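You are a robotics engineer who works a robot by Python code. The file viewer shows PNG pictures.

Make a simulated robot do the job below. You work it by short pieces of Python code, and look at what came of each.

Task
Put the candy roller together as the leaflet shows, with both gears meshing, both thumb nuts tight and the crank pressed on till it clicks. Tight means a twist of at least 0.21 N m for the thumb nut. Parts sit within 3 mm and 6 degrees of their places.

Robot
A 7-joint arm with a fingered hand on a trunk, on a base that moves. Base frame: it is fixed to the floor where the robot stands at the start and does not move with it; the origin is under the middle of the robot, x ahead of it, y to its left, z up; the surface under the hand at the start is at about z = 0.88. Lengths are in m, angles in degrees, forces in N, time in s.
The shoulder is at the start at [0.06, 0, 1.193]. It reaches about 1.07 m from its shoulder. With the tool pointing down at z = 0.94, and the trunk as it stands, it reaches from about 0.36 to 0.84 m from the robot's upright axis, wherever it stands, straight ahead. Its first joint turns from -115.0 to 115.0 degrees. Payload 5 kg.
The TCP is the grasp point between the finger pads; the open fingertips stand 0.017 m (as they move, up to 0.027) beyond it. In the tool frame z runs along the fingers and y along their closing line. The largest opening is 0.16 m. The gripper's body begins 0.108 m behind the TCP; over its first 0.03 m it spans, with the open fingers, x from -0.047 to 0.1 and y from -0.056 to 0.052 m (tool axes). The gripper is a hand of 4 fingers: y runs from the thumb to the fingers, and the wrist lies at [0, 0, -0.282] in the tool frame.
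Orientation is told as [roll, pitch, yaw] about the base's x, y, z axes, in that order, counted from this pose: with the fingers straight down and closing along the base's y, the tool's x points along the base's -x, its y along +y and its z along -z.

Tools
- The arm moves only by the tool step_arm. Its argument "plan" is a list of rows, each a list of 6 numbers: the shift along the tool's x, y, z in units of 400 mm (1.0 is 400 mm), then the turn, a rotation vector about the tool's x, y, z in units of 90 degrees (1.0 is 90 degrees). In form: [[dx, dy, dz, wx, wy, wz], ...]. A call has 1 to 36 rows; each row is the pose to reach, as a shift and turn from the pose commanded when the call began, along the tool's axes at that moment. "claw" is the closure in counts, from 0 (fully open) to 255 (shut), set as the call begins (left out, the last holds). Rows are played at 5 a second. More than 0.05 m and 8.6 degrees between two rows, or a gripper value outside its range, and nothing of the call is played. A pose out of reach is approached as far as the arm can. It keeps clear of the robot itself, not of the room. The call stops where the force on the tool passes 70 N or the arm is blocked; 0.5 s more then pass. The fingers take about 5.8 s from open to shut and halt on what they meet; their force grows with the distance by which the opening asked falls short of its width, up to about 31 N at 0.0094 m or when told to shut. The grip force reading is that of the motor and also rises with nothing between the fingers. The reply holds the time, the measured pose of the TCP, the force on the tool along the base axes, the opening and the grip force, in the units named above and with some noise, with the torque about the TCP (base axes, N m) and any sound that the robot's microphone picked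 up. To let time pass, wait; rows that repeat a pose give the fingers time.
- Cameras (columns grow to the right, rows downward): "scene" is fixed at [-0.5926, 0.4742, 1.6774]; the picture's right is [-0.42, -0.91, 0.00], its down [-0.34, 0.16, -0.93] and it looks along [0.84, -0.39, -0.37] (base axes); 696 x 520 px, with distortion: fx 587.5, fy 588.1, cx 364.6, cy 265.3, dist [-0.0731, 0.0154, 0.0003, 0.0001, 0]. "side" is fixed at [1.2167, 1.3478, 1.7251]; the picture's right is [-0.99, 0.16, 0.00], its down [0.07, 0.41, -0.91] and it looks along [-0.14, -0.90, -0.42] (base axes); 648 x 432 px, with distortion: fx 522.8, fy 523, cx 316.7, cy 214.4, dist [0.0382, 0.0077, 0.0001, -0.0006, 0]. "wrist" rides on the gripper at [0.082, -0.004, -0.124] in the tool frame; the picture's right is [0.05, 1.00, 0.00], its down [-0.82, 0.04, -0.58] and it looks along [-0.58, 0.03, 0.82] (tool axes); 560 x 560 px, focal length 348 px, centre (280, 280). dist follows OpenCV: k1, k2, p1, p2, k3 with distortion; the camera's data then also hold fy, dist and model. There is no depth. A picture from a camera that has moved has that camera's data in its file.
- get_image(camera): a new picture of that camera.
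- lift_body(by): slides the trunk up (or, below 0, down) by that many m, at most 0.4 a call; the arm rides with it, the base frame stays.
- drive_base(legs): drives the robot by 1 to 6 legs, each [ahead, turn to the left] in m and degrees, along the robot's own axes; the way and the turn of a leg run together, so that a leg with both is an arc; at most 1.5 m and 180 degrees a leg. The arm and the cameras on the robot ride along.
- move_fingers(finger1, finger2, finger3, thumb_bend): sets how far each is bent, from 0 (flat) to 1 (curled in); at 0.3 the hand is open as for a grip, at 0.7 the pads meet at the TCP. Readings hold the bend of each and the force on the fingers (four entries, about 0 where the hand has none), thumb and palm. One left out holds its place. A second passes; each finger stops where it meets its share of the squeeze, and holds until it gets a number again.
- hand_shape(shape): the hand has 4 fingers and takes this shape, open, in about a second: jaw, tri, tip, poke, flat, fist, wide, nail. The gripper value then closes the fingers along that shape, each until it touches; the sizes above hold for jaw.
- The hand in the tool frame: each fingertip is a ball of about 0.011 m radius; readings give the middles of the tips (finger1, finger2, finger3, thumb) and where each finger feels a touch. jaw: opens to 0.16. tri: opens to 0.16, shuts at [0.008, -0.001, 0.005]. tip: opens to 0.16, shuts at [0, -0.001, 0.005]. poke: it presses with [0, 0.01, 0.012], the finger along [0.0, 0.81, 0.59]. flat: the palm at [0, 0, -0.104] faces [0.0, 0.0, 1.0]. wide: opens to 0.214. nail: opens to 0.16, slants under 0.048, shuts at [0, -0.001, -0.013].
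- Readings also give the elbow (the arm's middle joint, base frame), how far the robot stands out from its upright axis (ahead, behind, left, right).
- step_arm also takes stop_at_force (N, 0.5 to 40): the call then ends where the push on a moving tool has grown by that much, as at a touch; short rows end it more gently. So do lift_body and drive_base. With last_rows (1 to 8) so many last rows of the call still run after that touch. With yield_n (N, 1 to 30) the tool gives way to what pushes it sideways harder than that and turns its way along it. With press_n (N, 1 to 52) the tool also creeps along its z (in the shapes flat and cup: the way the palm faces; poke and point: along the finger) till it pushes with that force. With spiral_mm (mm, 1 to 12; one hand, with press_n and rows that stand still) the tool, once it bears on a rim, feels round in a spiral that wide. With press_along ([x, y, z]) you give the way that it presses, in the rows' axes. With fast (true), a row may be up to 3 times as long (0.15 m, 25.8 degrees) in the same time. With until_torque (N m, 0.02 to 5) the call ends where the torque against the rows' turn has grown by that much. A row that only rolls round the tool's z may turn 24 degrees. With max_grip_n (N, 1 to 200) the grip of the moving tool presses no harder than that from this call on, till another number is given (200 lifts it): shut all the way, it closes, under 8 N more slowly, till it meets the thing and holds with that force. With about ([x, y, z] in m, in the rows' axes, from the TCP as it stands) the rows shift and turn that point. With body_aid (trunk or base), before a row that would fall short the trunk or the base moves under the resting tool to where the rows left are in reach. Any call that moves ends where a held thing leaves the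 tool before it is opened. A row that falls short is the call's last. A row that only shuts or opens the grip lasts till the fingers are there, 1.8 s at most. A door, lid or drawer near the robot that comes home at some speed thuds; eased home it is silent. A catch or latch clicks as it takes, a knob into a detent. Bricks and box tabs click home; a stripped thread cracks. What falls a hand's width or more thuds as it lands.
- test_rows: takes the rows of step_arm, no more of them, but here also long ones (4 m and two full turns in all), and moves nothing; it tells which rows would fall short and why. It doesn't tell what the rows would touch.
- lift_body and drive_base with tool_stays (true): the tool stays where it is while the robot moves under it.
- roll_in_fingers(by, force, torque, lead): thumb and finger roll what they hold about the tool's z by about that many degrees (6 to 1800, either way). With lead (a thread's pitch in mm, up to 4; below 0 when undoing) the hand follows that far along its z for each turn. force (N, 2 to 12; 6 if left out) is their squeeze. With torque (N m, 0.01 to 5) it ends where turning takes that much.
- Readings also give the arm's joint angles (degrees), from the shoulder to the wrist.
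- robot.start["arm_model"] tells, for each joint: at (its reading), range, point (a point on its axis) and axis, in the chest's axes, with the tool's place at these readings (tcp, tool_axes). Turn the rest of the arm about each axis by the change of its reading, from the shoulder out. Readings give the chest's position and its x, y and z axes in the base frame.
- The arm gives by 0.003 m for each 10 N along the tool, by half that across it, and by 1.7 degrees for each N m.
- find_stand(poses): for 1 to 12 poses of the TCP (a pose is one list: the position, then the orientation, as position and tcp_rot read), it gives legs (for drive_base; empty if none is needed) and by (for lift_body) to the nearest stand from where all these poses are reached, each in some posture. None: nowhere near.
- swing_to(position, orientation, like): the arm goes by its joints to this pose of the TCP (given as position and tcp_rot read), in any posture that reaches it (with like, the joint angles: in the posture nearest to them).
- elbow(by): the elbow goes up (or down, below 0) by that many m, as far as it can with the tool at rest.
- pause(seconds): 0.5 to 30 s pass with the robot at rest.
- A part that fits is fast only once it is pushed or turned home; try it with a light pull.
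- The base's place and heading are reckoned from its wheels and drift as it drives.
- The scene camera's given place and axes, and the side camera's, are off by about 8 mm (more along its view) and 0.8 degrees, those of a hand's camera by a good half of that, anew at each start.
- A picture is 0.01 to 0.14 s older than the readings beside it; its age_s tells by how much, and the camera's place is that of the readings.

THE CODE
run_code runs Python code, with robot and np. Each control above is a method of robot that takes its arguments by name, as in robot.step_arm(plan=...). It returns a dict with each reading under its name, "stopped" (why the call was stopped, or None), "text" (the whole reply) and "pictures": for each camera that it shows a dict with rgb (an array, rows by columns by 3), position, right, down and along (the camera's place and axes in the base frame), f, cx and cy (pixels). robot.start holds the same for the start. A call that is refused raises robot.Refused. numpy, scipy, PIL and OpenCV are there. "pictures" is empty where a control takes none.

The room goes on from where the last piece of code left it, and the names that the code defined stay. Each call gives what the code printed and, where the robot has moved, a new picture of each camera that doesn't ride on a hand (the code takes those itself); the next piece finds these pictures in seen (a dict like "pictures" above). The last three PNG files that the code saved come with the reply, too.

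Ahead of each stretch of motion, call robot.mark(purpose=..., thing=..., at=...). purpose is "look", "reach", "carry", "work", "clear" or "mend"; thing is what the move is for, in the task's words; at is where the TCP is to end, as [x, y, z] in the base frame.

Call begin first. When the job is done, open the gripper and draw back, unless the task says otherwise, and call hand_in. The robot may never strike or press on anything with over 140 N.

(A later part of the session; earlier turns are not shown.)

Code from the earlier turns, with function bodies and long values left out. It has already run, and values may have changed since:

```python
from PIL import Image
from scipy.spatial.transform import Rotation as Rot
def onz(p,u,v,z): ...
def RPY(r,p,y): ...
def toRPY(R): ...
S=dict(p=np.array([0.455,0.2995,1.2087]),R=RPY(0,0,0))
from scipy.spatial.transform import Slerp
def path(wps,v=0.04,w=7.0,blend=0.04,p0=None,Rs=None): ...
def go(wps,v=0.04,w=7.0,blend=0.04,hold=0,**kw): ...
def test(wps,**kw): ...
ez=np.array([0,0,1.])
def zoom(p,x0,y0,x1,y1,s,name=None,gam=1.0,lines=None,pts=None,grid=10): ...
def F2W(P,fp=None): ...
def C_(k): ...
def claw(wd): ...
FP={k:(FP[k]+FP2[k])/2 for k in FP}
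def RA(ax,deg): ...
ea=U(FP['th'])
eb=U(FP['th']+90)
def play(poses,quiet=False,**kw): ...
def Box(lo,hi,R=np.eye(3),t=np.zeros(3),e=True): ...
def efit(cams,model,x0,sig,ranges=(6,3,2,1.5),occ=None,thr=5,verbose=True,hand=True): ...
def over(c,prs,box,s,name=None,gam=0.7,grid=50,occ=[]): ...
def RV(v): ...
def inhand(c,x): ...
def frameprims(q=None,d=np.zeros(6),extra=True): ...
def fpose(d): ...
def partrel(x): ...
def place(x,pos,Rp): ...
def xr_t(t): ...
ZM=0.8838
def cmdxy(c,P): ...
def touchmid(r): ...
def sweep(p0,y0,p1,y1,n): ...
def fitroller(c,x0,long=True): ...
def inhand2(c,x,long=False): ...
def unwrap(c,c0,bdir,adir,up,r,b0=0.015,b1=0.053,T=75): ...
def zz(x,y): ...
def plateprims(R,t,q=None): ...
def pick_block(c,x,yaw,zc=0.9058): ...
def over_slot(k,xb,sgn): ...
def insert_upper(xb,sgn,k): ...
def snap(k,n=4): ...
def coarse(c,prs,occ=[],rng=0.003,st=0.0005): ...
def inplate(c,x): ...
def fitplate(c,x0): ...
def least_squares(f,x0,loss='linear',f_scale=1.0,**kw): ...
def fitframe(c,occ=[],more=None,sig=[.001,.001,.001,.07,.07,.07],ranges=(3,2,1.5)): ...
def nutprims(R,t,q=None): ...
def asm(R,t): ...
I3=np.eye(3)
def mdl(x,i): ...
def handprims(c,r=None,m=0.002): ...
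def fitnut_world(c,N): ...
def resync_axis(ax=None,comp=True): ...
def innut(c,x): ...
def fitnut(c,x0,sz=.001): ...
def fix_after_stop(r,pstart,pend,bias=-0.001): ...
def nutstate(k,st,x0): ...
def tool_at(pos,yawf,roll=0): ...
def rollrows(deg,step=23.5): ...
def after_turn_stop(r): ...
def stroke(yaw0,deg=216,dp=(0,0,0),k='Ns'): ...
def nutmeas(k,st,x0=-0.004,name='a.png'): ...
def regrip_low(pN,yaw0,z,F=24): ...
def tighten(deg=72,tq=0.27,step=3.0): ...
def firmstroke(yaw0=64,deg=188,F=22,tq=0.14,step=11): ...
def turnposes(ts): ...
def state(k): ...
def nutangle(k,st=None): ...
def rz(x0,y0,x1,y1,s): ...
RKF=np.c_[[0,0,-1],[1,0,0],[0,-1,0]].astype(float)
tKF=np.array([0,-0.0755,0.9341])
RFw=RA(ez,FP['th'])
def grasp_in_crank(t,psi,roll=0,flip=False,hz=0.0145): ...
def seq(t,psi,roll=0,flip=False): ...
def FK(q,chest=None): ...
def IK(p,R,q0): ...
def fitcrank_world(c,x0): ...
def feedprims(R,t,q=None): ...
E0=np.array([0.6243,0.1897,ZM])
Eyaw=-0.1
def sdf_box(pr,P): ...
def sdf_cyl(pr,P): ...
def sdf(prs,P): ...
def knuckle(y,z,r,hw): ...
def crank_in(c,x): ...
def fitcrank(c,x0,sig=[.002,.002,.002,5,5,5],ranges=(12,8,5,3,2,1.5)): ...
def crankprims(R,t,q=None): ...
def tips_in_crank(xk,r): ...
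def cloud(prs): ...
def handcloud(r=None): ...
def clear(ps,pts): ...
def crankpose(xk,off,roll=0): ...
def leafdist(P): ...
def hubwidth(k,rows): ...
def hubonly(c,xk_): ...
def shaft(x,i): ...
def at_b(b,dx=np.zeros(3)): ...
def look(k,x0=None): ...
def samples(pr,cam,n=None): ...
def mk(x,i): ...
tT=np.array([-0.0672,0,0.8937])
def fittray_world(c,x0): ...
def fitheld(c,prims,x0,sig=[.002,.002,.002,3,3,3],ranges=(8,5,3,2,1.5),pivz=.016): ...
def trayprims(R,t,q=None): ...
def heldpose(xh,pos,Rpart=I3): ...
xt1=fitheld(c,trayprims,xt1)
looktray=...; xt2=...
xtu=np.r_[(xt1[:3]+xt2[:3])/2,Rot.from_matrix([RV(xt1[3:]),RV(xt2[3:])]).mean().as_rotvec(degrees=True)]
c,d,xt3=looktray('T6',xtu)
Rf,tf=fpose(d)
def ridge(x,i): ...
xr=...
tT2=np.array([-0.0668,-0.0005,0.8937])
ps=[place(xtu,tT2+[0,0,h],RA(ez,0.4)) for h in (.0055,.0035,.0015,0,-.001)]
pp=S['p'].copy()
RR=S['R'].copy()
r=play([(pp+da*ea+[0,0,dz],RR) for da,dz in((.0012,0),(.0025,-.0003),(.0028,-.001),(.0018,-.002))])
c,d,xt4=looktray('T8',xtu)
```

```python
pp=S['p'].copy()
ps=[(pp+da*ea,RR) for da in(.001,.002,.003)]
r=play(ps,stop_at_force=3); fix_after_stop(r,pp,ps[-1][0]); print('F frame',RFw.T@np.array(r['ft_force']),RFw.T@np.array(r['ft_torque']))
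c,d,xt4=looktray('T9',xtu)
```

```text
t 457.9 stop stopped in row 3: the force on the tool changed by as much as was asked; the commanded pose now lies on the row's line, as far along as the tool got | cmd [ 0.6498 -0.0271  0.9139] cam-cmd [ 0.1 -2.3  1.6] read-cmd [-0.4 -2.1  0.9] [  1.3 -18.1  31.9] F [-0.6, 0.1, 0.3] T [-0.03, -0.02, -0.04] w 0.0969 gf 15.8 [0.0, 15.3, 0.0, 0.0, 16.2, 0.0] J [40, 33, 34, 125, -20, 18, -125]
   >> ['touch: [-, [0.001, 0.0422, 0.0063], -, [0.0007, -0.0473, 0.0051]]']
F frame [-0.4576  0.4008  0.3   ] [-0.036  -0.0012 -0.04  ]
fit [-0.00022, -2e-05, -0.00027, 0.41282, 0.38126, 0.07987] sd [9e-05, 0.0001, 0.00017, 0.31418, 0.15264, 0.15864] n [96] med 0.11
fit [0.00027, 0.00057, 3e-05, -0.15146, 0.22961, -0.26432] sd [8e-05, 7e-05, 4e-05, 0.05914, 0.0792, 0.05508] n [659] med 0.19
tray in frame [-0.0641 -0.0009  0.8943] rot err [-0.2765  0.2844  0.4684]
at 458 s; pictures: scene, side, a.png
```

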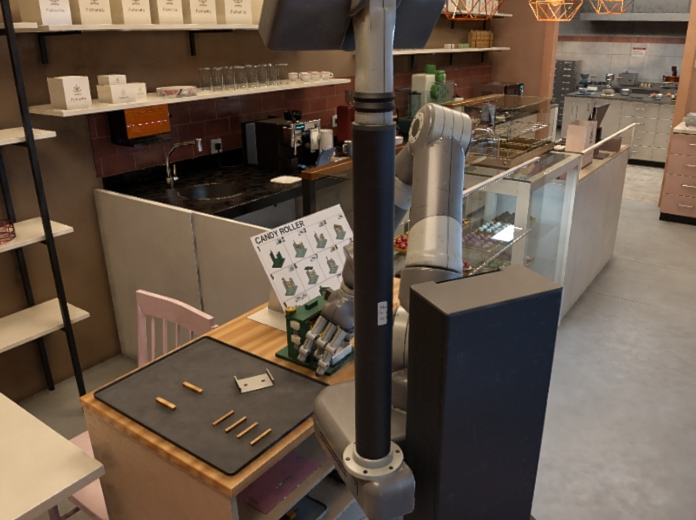

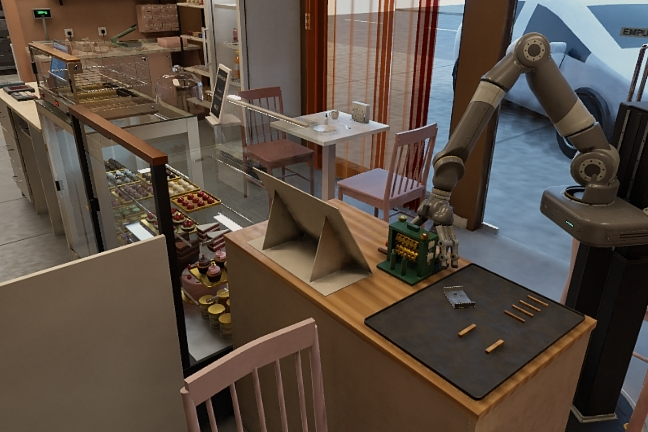

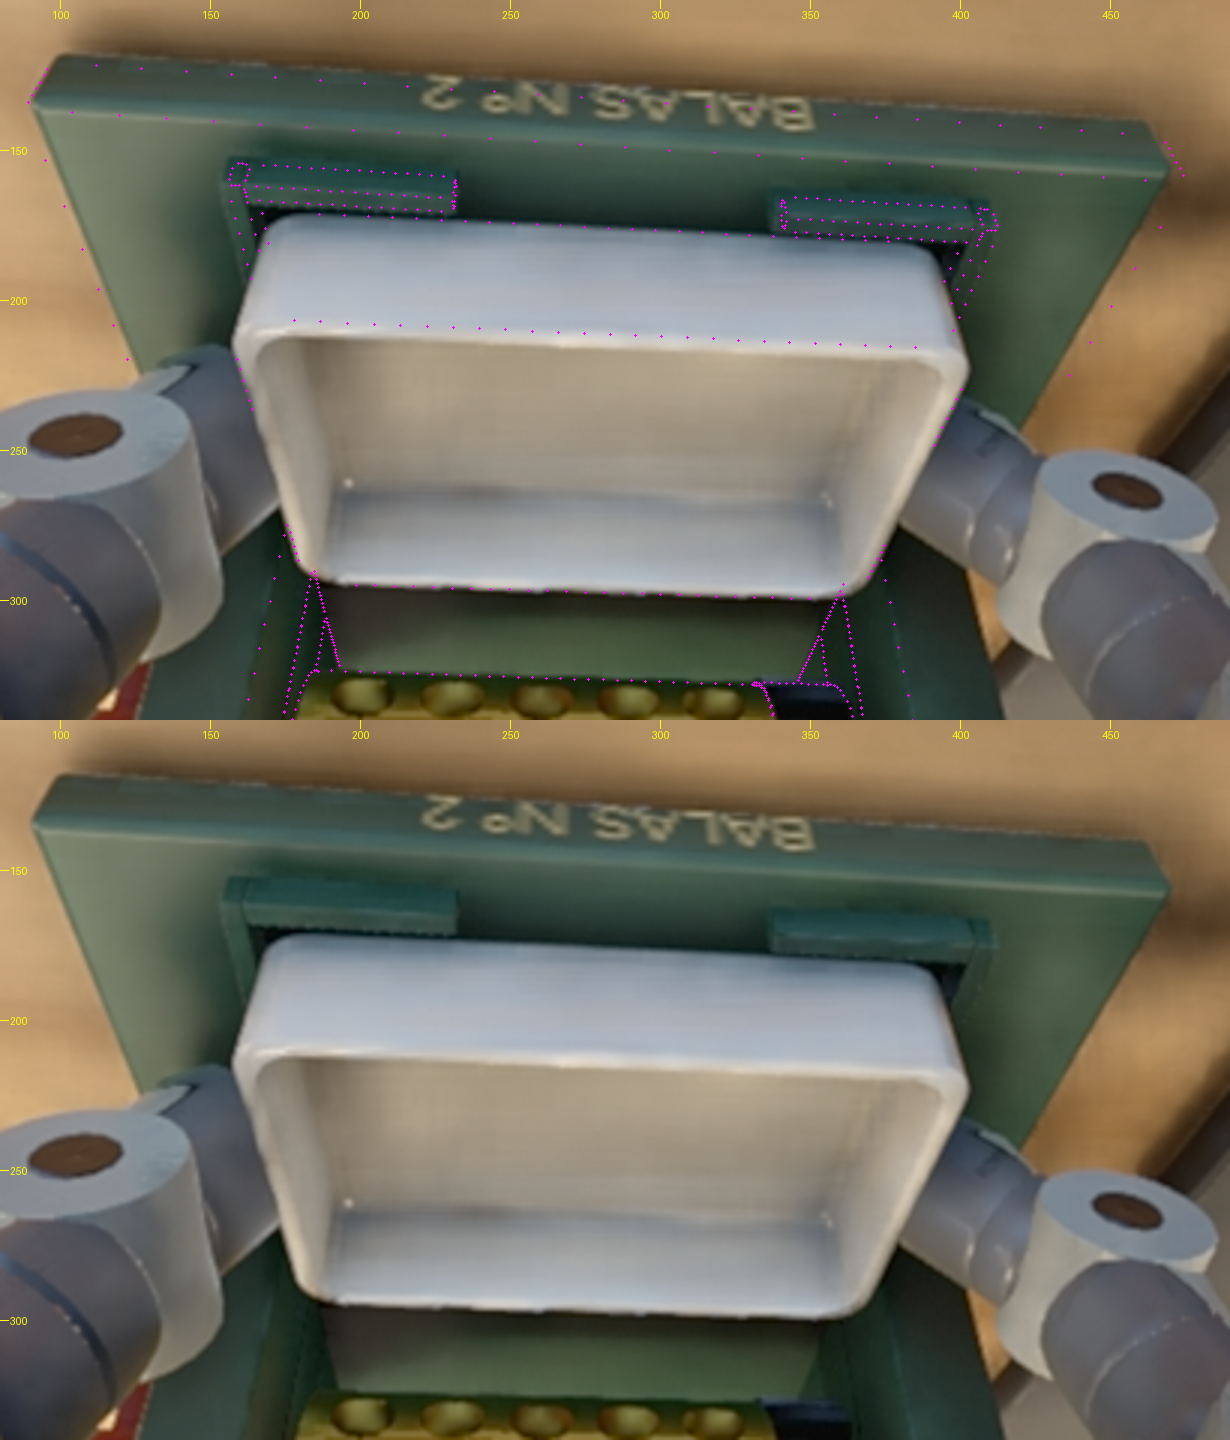

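```python
pp=S['p'].copy()-0.0005*ea
robot.mark(purpose='carry',thing='tray',at=(pp+[0,0,-.002]).tolist())
ps=[(pp+[0,0,-dz],RR) for dz in(.001,.002,.003,.004)]
r=play(ps,stop_at_force=3); fix_after_stop(r,pp,ps[-1][0]); print('F frame',RFw.T@np.array(r['ft_force']),RFw.T@np.array(r['ft_torque']))
c,d,xt4=looktray('T10',xtu)
```

```text
t 458.9 stop stopped in row 2: the force on the tool changed by as much as was asked; the commanded pose now lies on the row's line, as far along as the tool got | cmd [ 0.6482 -0.028   0.9099] cam-cmd [ 1.5 -1.4  5.5] read-cmd [ 1.3 -1.3  4.8] [  1.2 -18.1  31.9] F [-0.2, -0.3, 1.2] T [-0.11, -0.03, -0.05] w 0.0969 gf 16.2 [0.0, 15.5, 0.1, 0.0, 17.0, 0.0] J [40, 33, 34, 125, -20, 18, -125]
   >> ['touch: [-, [-0.0003, 0.0431, 0.0069], -, [0.0005, -0.0479, 0.006]]']
F frame [-0.3279 -0.1498  1.2   ] [-0.1093  0.0324 -0.05  ]
fit [-0.00024, -2e-05, -0.00026, 0.42011, 0.32817, 0.04972] sd [0.0001, 0.0001, 0.00017, 0.31452, 0.15296, 0.16031] n [96] med 0.12
fit [0.00026, 0.00062, 0.00051, -0.15134, 0.24836, -0.08213] sd [8e-05, 7e-05, 4e-05, 0.06279, 0.07796, 0.05776] n [671] med 0.18
tray in frame [-0.0643 -0.0009  0.8941] rot err [-0.3832  0.1995  0.337 ]
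at 459 s; pictures: scene, side, a.png
```

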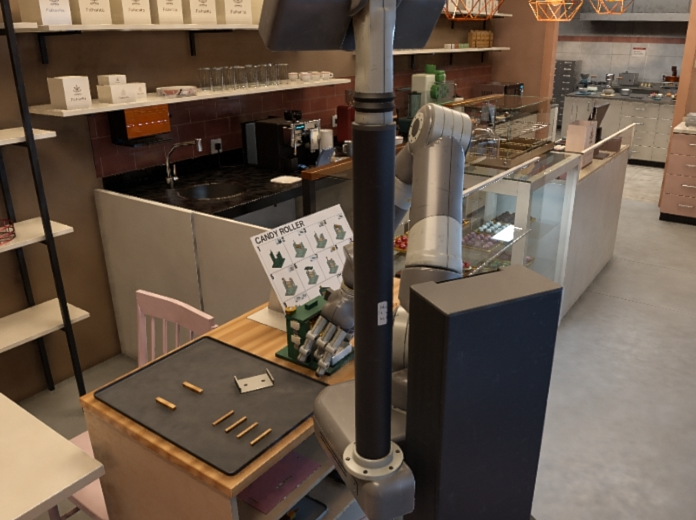

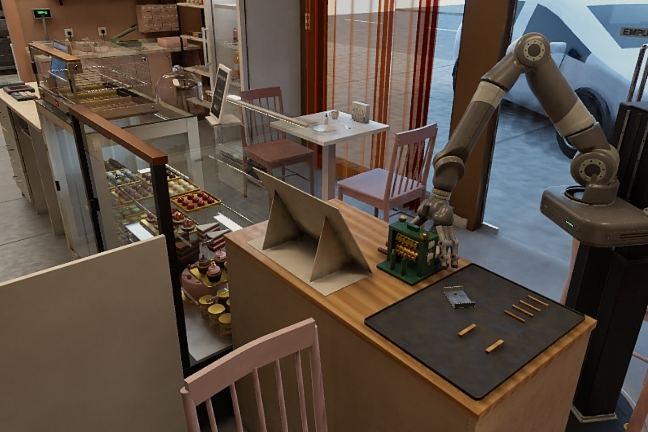

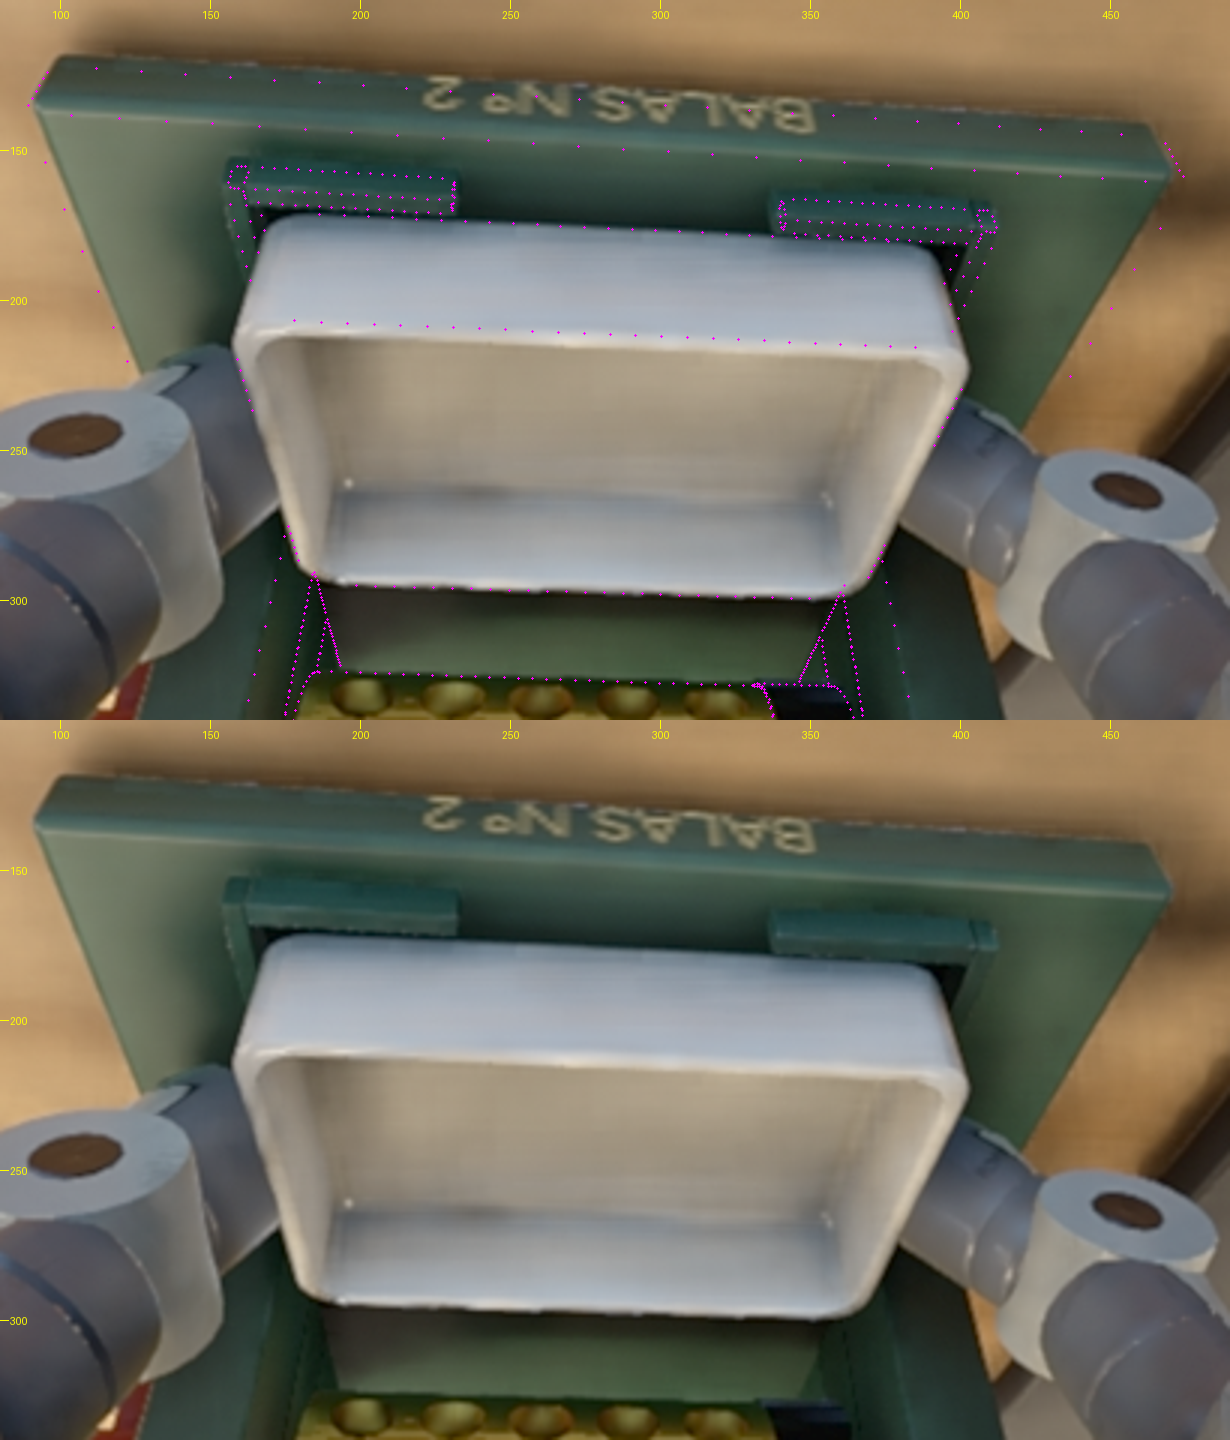

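```python
print(S['p']); pp=S['p'].copy()
robot.mark(purpose='clear',thing='tray',at=(pp+[0,0,.05]-0.02*ea).tolist())
r=play([(pp+[0,0,.0003],RR),(pp+[0,0,.0003],RR)],claw=claw(0.101))
c,d,xt4=looktray('T11',xtu); print(r['fingertips'])
```

```text
[ 0.6482 -0.028   0.9151]
t 460.0 stop None | cmd [ 0.6482 -0.028   0.9154] cam-cmd [ 1.3 -0.9  0.4] read-cmd [ 1.  -0.8 -0.4] [  1.3 -18.1  31.9] F [-0.8, 1.7, 1.4] T [-0.12, -0.09, -0.01] w 0.1024 gf 0.0 [0.0, 2.0, 0.1, 0.0, 2.3, 0.0] J [41, 33, 34, 125, -20, 18, -125]
   >> ['touch: [-, [0.0009, 0.0422, 0.0054], -, [0.0079, -0.072, 0.0176]]']
fit [0.0003, -0.00036, 0.00103, 1.37289, 2.42818, 1.0052] sd [0.00015, 0.00013, 0.00025, 0.31081, 0.14803, 0.16004] n [94] med 0.12
fit [0.00026, 0.00079, 0.00041, -0.17093, 0.05866, 0.09087] sd [7e-05, 7e-05, 4e-05, 0.05776, 0.0692, 0.05603] n [669] med 0.18
tray in frame [-0.0653 -0.0007  0.8933] rot err [-0.8042  2.4717 -0.9632]
[[0.0295, 0.1179, -0.0086], [0.0, 0.051, 0.0061], [-0.0299, 0.1179, -0.0091], [0.0001, -0.0657, 0.0045]]
at 460 s; pictures: scene, side, a.png
```

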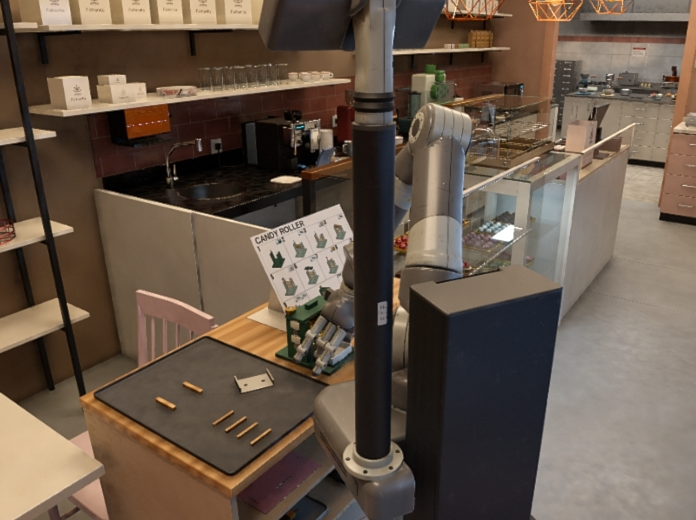

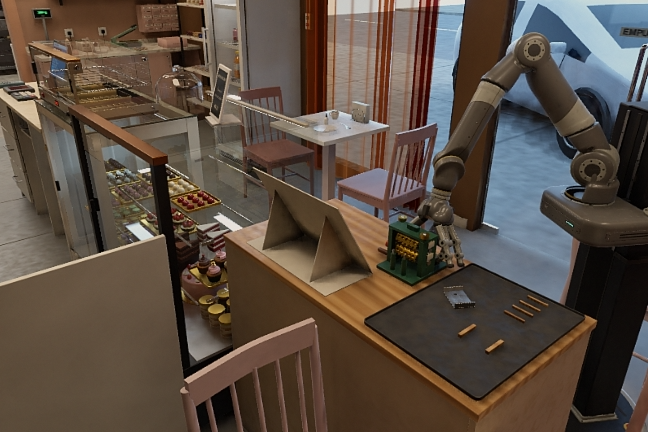

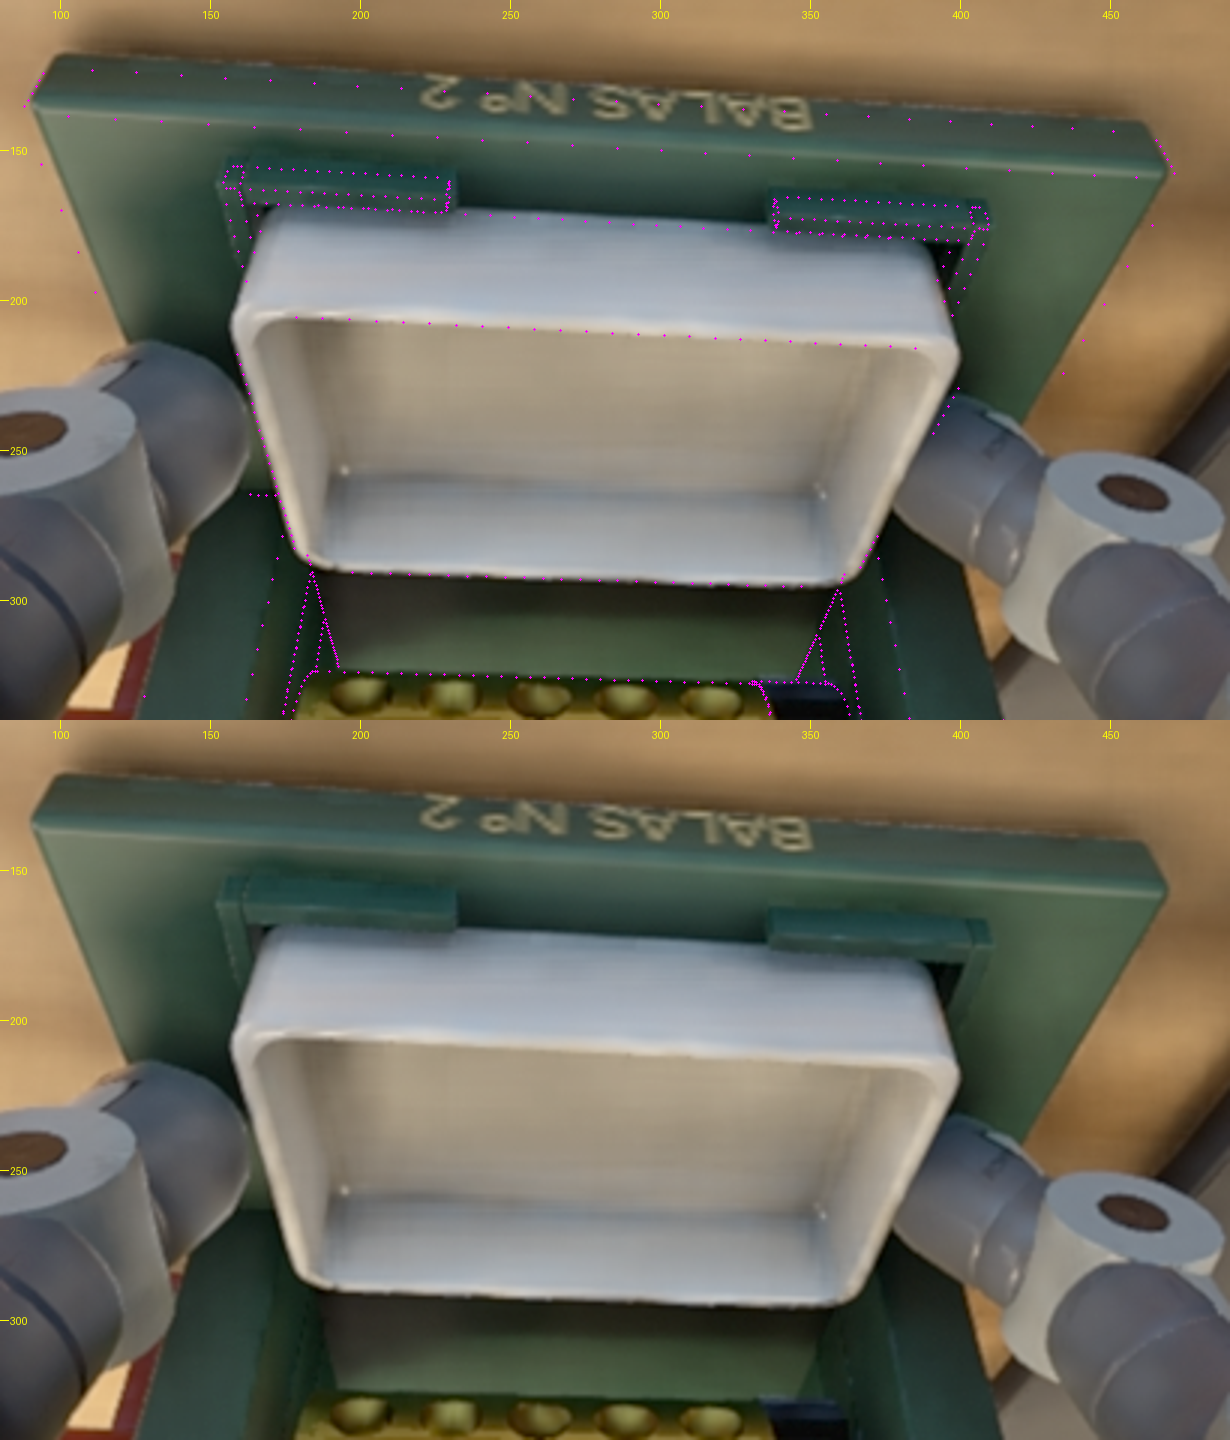

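```python
FW=frameprims(FP)+asm(*fpose(np.zeros(6)))+crankprims(RFw@RKF,F2W(tKF))+trayprims(RFw,F2W([-0.065,0,0.893]))
tE=np.array([FP['pa'],0,FP['zpo']])
rgE=dict(shape='tip',fingertips=[[.03,.095,.005],[0,.050,.006],[-.03,.095,.005],[0,-.053,.004]])
roE=dict(shape='tip',fingertips=[[.03,.124,-.015],[0,.058,.007],[-.03,.124,-.015],[0,-.061,.004]])
hg,ho=handcloud(rgE),handcloud(roE)
for t in(12,16,20,24,28):
    Rg_=RPY(0,t,0); pg_=np.array([0,0,0.016])-Rg_@np.array([0,-0.001,0.005])
    pl=[(F2W(tE+pg_+[da,0,h]),RFw@Rg_) for da,h in((.02,.1),(.015,.06),(0.004,.035),(0,.02),(0,.01),(0,0))]
    print(t,clear(pl,hg)[:,0],clear(pl,ho)[:,0],clear(pl,hg)[:,2].min())
    P1=E0+pg_; sup=[Box([-.04,-.005,0],[.04,.005,.008],RA(ez,30),np.array([0.655,0.34,ZM]))]
    print('   spare heights',[(P1+Rg_@v).round(4) for v in([-.03,.124,-.015],[-.03,.11,-.004],[-.03,.095,.005])])
c=C_('K2'); print([onz(c,u,v,0.89).round(3) for u,v in[(290,330),(352,312)]]); c=C_('K1'); print([onz(c,u,v,0.89).round(3) for u,v in[(235,282),(277,255),(312,294)]])
```

```text
12 [ 0.032  0.014  0.011  0.005 -0.001 -0.003] [0.033 0.023 0.013 0.009 0.009 0.009] 0.064
   spare heights [array([0.6578, 0.3147, 0.9131]), array([0.6555, 0.3007, 0.9024]), array([0.6536, 0.2857, 0.8936])]
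16 [ 0.034  0.014  0.013  0.007 -0.    -0.002] [0.033 0.024 0.013 0.009 0.009 0.009] 0.061
   spare heights [array([0.6587, 0.3147, 0.9108]), array([0.6556, 0.3007, 0.9002]), array([0.6531, 0.2857, 0.8915])]
20 [0.034 0.014 0.013 0.009 0.002 0.001] [0.033 0.023 0.012 0.008 0.008 0.008] 0.053
   spare heights [array([0.6593, 0.3147, 0.9083]), array([0.6556, 0.3007, 0.898 ]), array([0.6525, 0.2857, 0.8895])]
24 [0.034 0.014 0.012 0.008 0.005 0.004] [0.033 0.022 0.012 0.008 0.008 0.008] 0.045
   spare heights [array([0.6598, 0.3147, 0.9059]), array([0.6554, 0.3007, 0.8958]), array([0.6517, 0.2857, 0.8876])]
28 [0.034 0.014 0.012 0.008 0.008 0.008] [0.033 0.021 0.012 0.008 0.008 0.008] 0.037
   spare heights [array([0.6602, 0.3147, 0.9034]), array([0.655 , 0.3007, 0.8937]), array([0.6508, 0.2857, 0.8857])]
[array([0.648, 0.405, 0.89 ]), array([0.591, 0.384, 0.89 ])]
[array([0.689, 0.346, 0.89 ]), array([0.634, 0.322, 0.89 ]), array([0.647, 0.409, 0.89 ])]
at 460 s; pictures: none, as the robot has not moved
```

```python
Rge=RPY(0.3,24,0); pge=np.array([0,0,0.0156])-Rge@np.array([0,-0.001,0.005])
R1=RA(ez,Eyaw)@Rge; P1=E0+RA(ez,Eyaw)@pge
pp=S['p'].copy(); RR=S['R'].copy()
r=play([(pp+0.002*eb+[0,0,.001],RR),(pp+0.002*eb+[0,0,.003],RR),(pp+0.002*eb+[0,0,.012]-0.002*ea,RR),(pp+0.002*eb+[0,0,.03]-0.012*ea,RR)],claw=claw(0.101))
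c=snap('T12',6); dd=fitframe(c,trayprims(RFw,F2W([-0.065,0,0.893])),more=asm,sig=[.002,.002,.002,.3,.3,.3]); Rf,tf=fpose(dd)
y=efit([c],lambda x,i:trayprims(Rf@RV(x[3:]),tf+Rf@x[:3]),[-0.065,0,0.8925,0,0,0],[.002,.002,.002,2,2,2],ranges=(5,3,2,1.5),occ=lambda i:frameprims(FP,dd)[1:])
Image.fromarray(np.hstack([over(c,trayprims(Rf@RV(y[3:]),tf+Rf@y[:3]),(100,100,460,500),2.3),zoom(c,100,100,460,500,2.3,gam=.6,grid=50)])).save('a.png')
sl=Slerp([0,1],Rot.from_matrix([RR,R1]))
wps=[(F2W([-0.105,0.03,0.965]),sl(0.05).as_matrix()),(F2W([-0.08,0.17,0.975]),sl(0.45).as_matrix()),(P1+[0,0,.06],R1),(P1+[0.004,0,.035],R1)]
ps=path(wps,v=0.035,blend=0.025); print(test(wps,v=0.035,blend=0.025)); print(clear(ps,handcloud()))
```

```text
t 461.3 stop None | cmd [ 0.637  -0.0326  0.9454] cam-cmd [ 1.3 -0.9  0.2] read-cmd [ 0.8 -2.   0.9] [  1.4 -18.1  32. ] F [-0.6, 0.2, 0.7] T [0.0, 0.04, -0.01] w 0.1028 gf 0.1 [0.1, 0.0, 0.1, 0.1, 0.0, 0.0] J [46, 29, 39, 126, -18, 21, -128]
fit [0.00017, 0.00076, 0.00011, 0.02727, -0.08422, 0.06862] sd [7e-05, 6e-05, 3e-05, 0.04318, 0.0592, 0.06278] n [957] med 0.2
fit [-0.06537, -0.00114, 0.89279, -0.05561, 0.87483, -0.063] sd [0.00017, 6e-05, 0.00015, 0.31597, 0.1866, 0.23942] n [114] med 0.12
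every row is in reach
fingertips at the last pose, as now bent (base frame): [[0.61, 0.314, 0.965], [0.628, 0.252, 0.933], [0.664, 0.314, 0.94], [0.629, 0.127, 0.935]]
[[0.02  0.047 0.175]
 [0.032 0.058 0.195]
 [0.035 0.062 0.205]
 [0.036 0.064 0.216]
 [0.043 0.067 0.233]
 [0.05  0.068 0.247]
 [0.034 0.066 0.245]
 [0.018 0.064 0.229]
 [0.022 0.062 0.21 ]
 [0.028 0.055 0.191]
 [0.03  0.042 0.18 ]
 [0.03  0.033 0.176]]
at 461 s; pictures: scene, side, a.png
```

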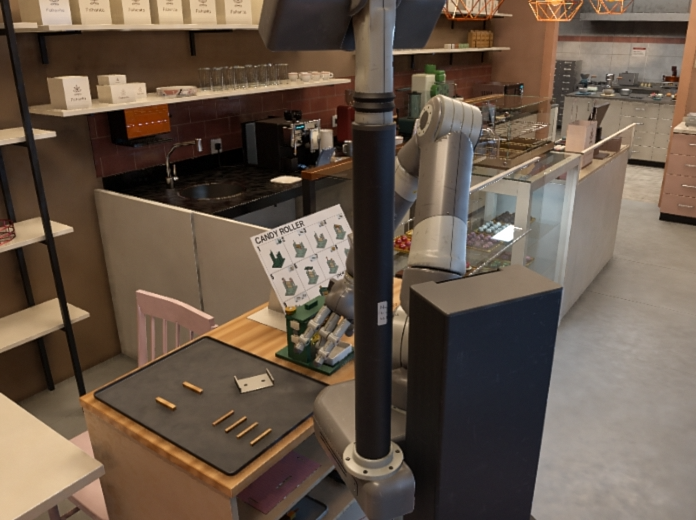

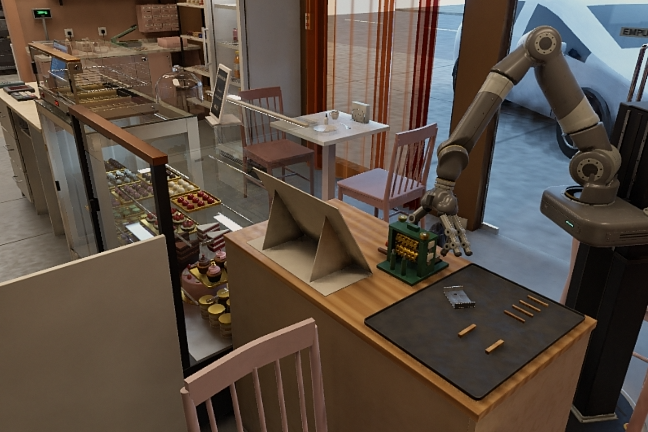

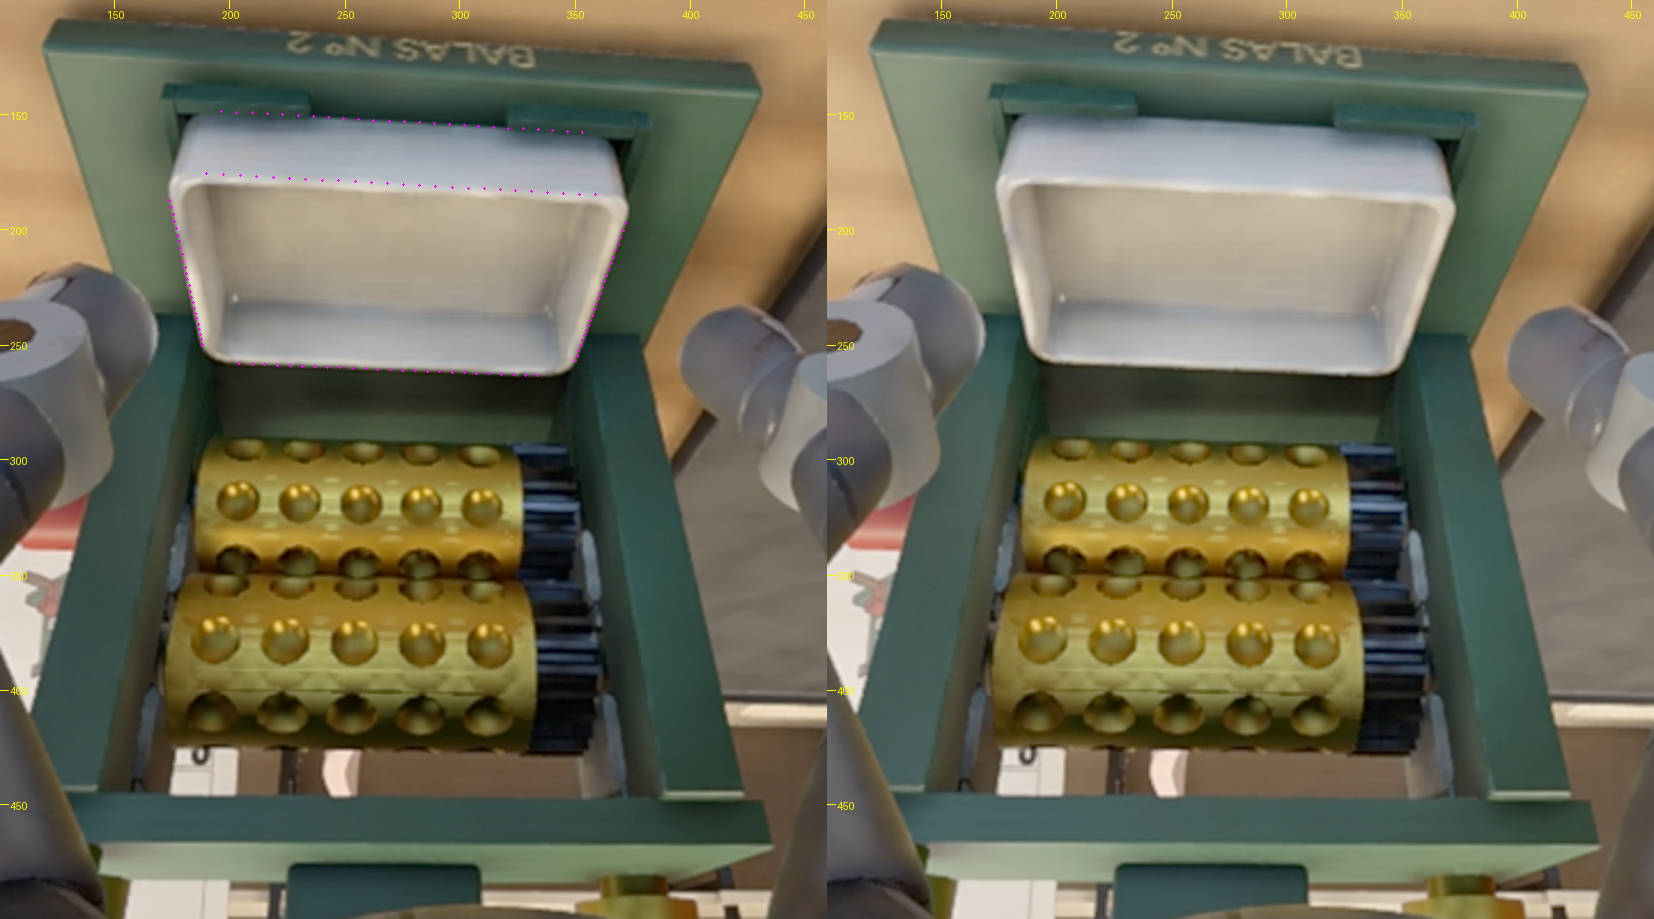

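```python
robot.mark(purpose='reach',thing='feed plate',at=P1.tolist())
wps=[(F2W([-0.11,0.03,0.965]),sl(0.05).as_matrix()),(F2W([-0.09,0.18,0.975]),sl(0.45).as_matrix()),(P1+[-0.005,0.005,.06],R1),(P1+[0.004,0,.035],R1)]
r=go(wps,v=0.035,blend=0.025,claw=claw(0.096))
c=snap('E1',6)
def fitfeed_world(c,x0): return efit([c],lambda x,i:feedprims(RA(ez,x[3]),x[:3]),x0,[.003,.003,.0005,2],ranges=(8,5,3,2,1.5))
x=fitfeed_world(c,np.r_[E0,Eyaw]); print(r['fingertips'])
Image.fromarray(np.vstack([over(c,feedprims(RA(ez,x[3]),x[:3]),(140,130,430,310),4),zoom(c,140,130,430,310,4)])).save('a.png')
```

```text
t 464.3 stop None | cmd [0.6303 0.1907 0.939 ] cam-cmd [-0.1 -0.4  0.3] read-cmd [-0.1 -0.9  0. ] [ 0.2 24.  -0.1] F [-0.4, 0.0, 0.1] T [-0.03, 0.01, -0.01] w 0.0964 gf 0.0 [0.0, 0.0, 0.0, 0.0, 0.0, 0.0] J [0, 49, 26, 87, -35, 84, -86]
fit [0.6224, 0.19055, 0.88445, -0.06474] sd [4e-05, 3e-05, 0.00014, 0.05441] n [330] med 0.08
[[0.0297, 0.1226, -0.0126], [-0.0001, 0.0583, 0.007], [-0.0297, 0.1248, -0.0153], [0.0001, -0.0597, 0.0039]]
at 464 s; pictures: scene, side, a.png
```

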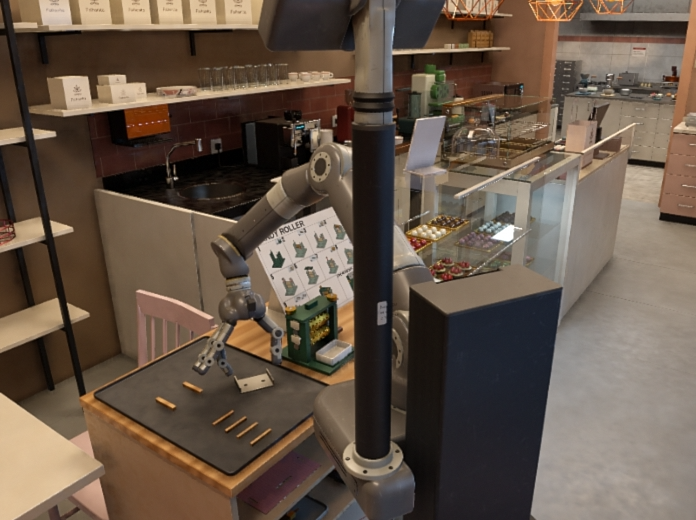

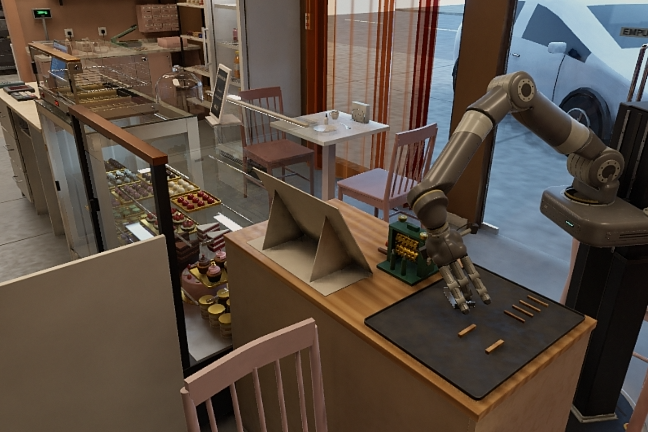

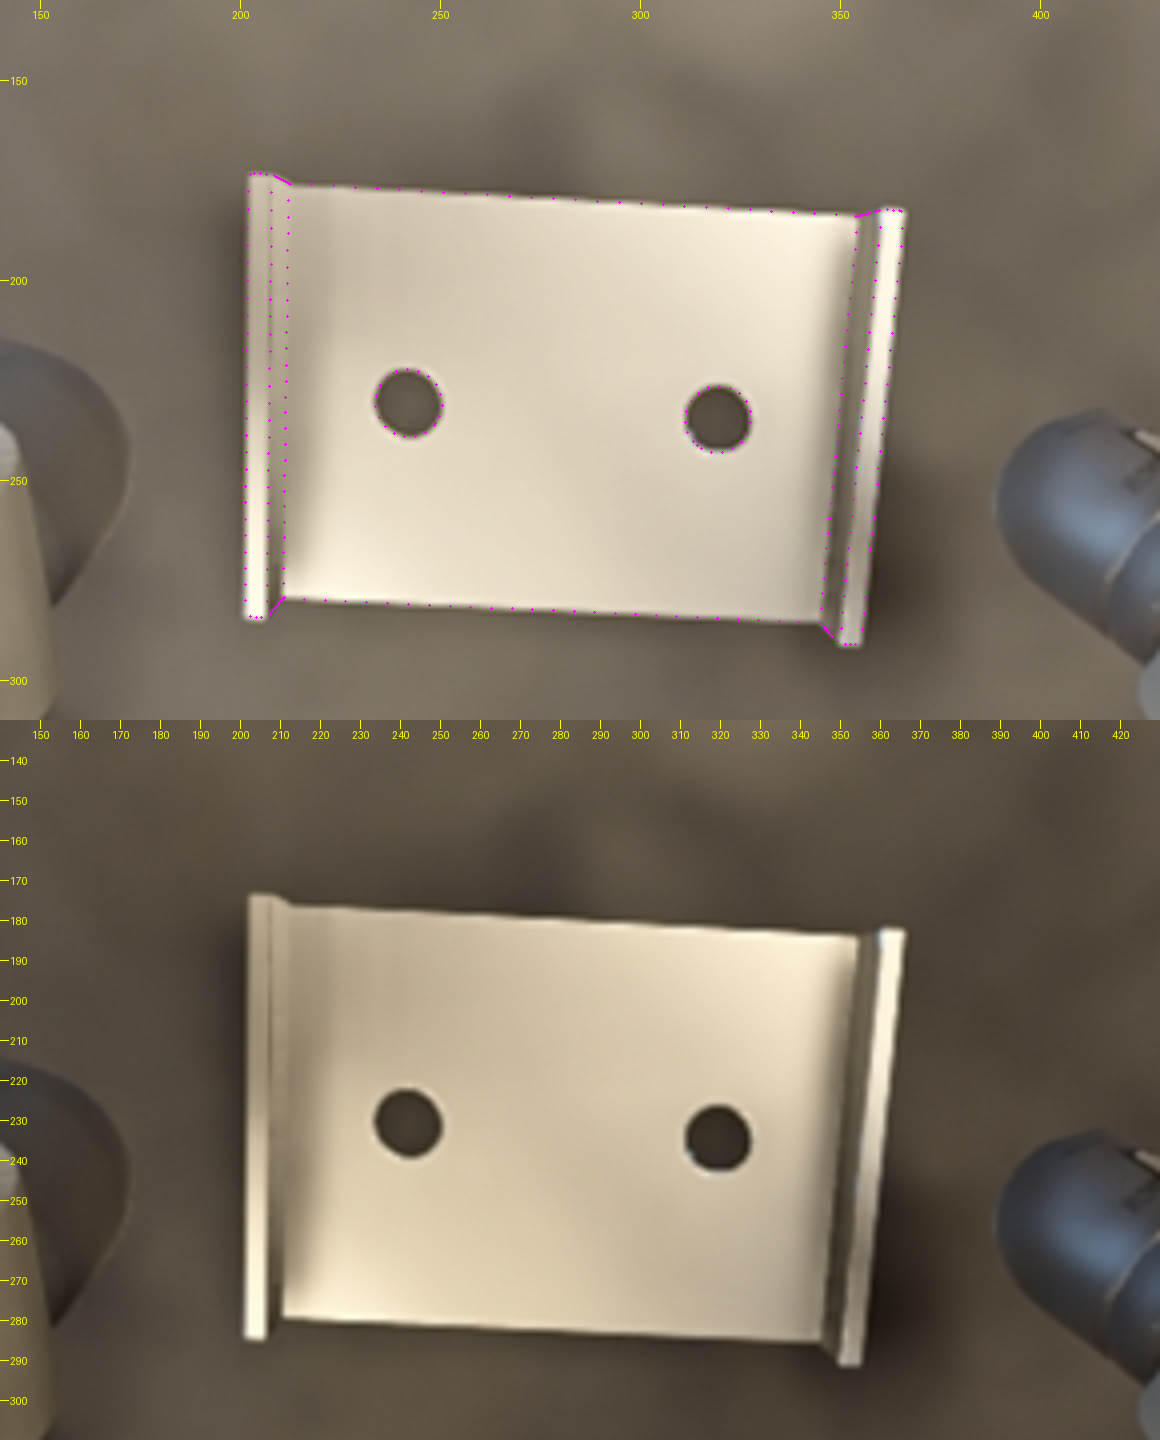

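```python
xE=x.copy(); R1=RA(ez,x[3])@RPY(0.5,24,0); P1=cmdxy(c,np.r_[x[:2],ZM+0.0002]+RA(ez,x[3])@pge); pp=S['p'].copy()
r=play([(pp+(P1-pp)*f,R1) for f in (.25,.6,.85,.96,1)],claw=claw(0.093))
c=snap('E2',6); x=fitfeed_world(c,x)
for i in(1,3): print(RA(ez,x[3]).T@(c['tcp']+c['R']@r['fingertips'][i]-x[:3]))
_=over(c,feedprims(RA(ez,x[3]),x[:3]),(120,140,450,350),3.5,'a.png')
```

```text
t 465.6 stop None | cmd [0.6245 0.192  0.9041] cam-cmd [ 1.9 -0.4  0.3] read-cmd [-0.3  0.2 -1.4] [ 0.4 24.2 -0.1] F [0.2, -0.2, 0.8] T [-0.05, -0.01, 0.0] w 0.0932 gf 0.2 [0.0, 0.0, 0.0, 0.1, 0.2, 0.1] J [0, 52, 25, 88, -34, 79, -85]
fit [0.62304, 0.19012, 0.88455, -0.0569] sd [3e-05, 3e-05, 0.0001, 0.04667] n [318] med 0.14
[-0.0009  0.0589  0.0133]
[-0.0005 -0.0568  0.0152]
at 466 s; pictures: scene, side, a.png
```

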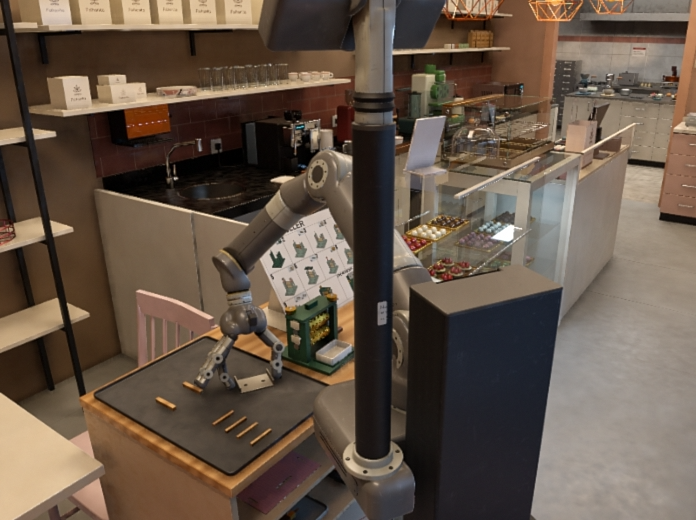

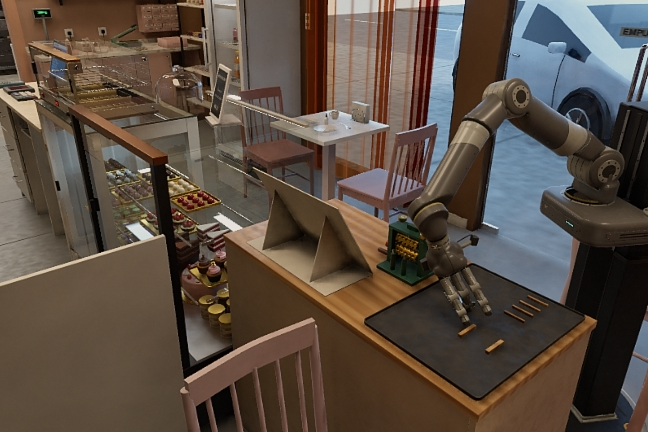

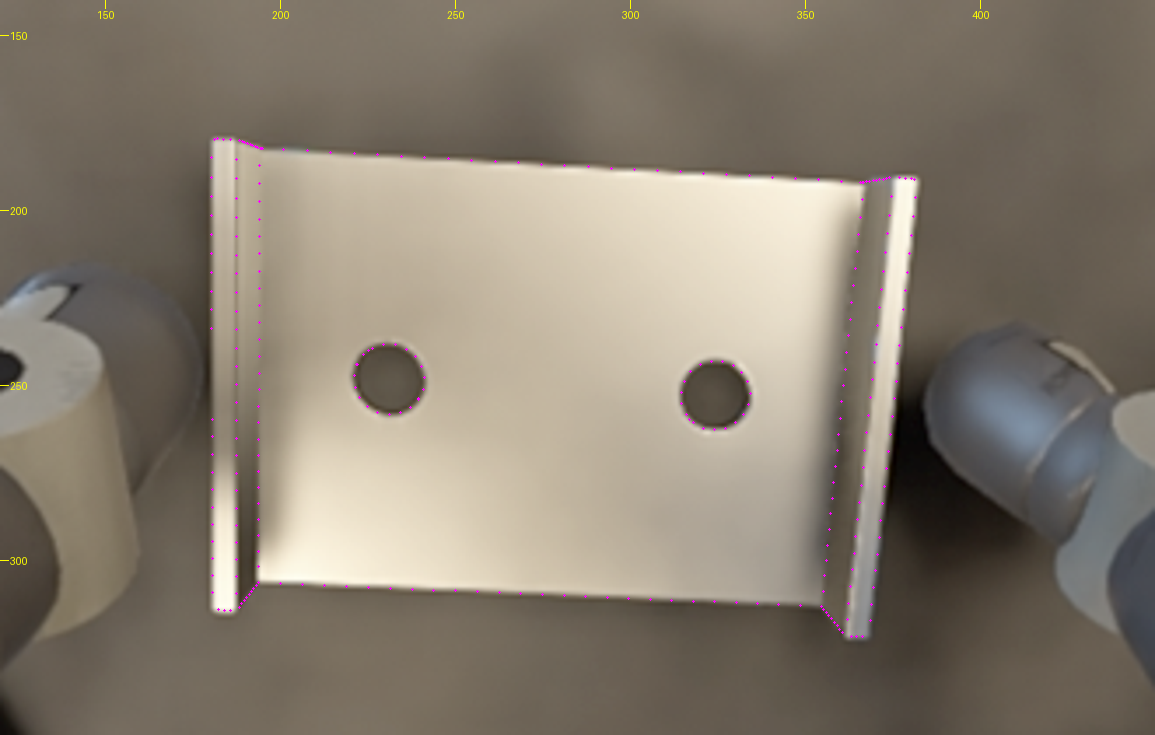

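```python
pn=S['p']+[0.0006,-0.0016,0]
r=play([(pn,R1),(pn+[0,0,.0001],R1)],claw=255,max_grip_n=14)
c=snap('E3',6); x=fitfeed_world(c,x); xe0=np.r_[c['R'].T@(x[:3]-c['tcp']),Rot.from_matrix(c['R'].T@RA(ez,x[3])).as_rotvec(degrees=True)]
if r['finger_force']>1.5:
    robot.mark(purpose='carry',thing='feed plate',at=F2W(tE+pge).tolist())
    r=play([(pn+[0,0,h],R1) for h in (.0002,.0006,.003,.009,.017,.024)],claw=255,max_grip_n=14)
    c=snap('E4',6); xe1=fitheld(c,feedprims,xe0); print(tips_in_crank(xe1,r),toRPY(RV(xe1[3:]).T))
    _=over(c,feedprims(*inhand(c,xe1)),(120,140,450,350),3.5,'a.png')
```

```text
t 466.5 stop None | cmd [0.6251 0.1904 0.9042] cam-cmd [ 1.9 -0.2  0.6] read-cmd [-0.3 -1.4  0. ] [ 0.4 24.1 -0.1] F [0.5, -0.7, 0.8] T [-0.03, 0.04, 0.03] w 0.0822 gf 9.7 [0.1, 0.8, 0.1, 0.0, 1.3, 0.0] J [0, 52, 25, 88, -34, 79, -85]
   >> ['touch: [-, [0.0002, 0.0419, 0.006], -, [0.001, -0.0429, 0.0051]]']
fit [0.62286, 0.18976, 0.88457, -0.12565] sd [3e-05, 3e-05, 0.00012, 0.04756] n [283] med 0.13
t 468.2 stop None | cmd [0.6251 0.1904 0.9281] cam-cmd [ 3.  -0.2  1.6] read-cmd [ 1.5 -1.4  0.9] [ 0.3 24.1 -0.2] F [-0.2, -0.2, -1.3] T [0.01, -0.02, -0.03] w 0.0914 gf 13.9 [0.0, 14.5, 0.0, 0.1, 14.4, 0.0] J [0, 49, 26, 88, -34, 82, -86]
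   >> ['touch: [-, [-0.0001, 0.0421, 0.006], -, [-0.0006, -0.0425, 0.0037]]']
fit [-0.00013, 0.00034, -0.00097, 0.854, 0.55355, 0.10706] sd [7e-05, 8e-05, 0.00013, 0.28107, 0.27106, 0.14275] n [274] med 0.12
[array([0.0001, 0.0507, 0.0141]), array([ 0.0008, -0.0511,  0.014 ])] [ 1.267  23.5898  0.1384]
at 468 s; pictures: scene, side, a.png
```

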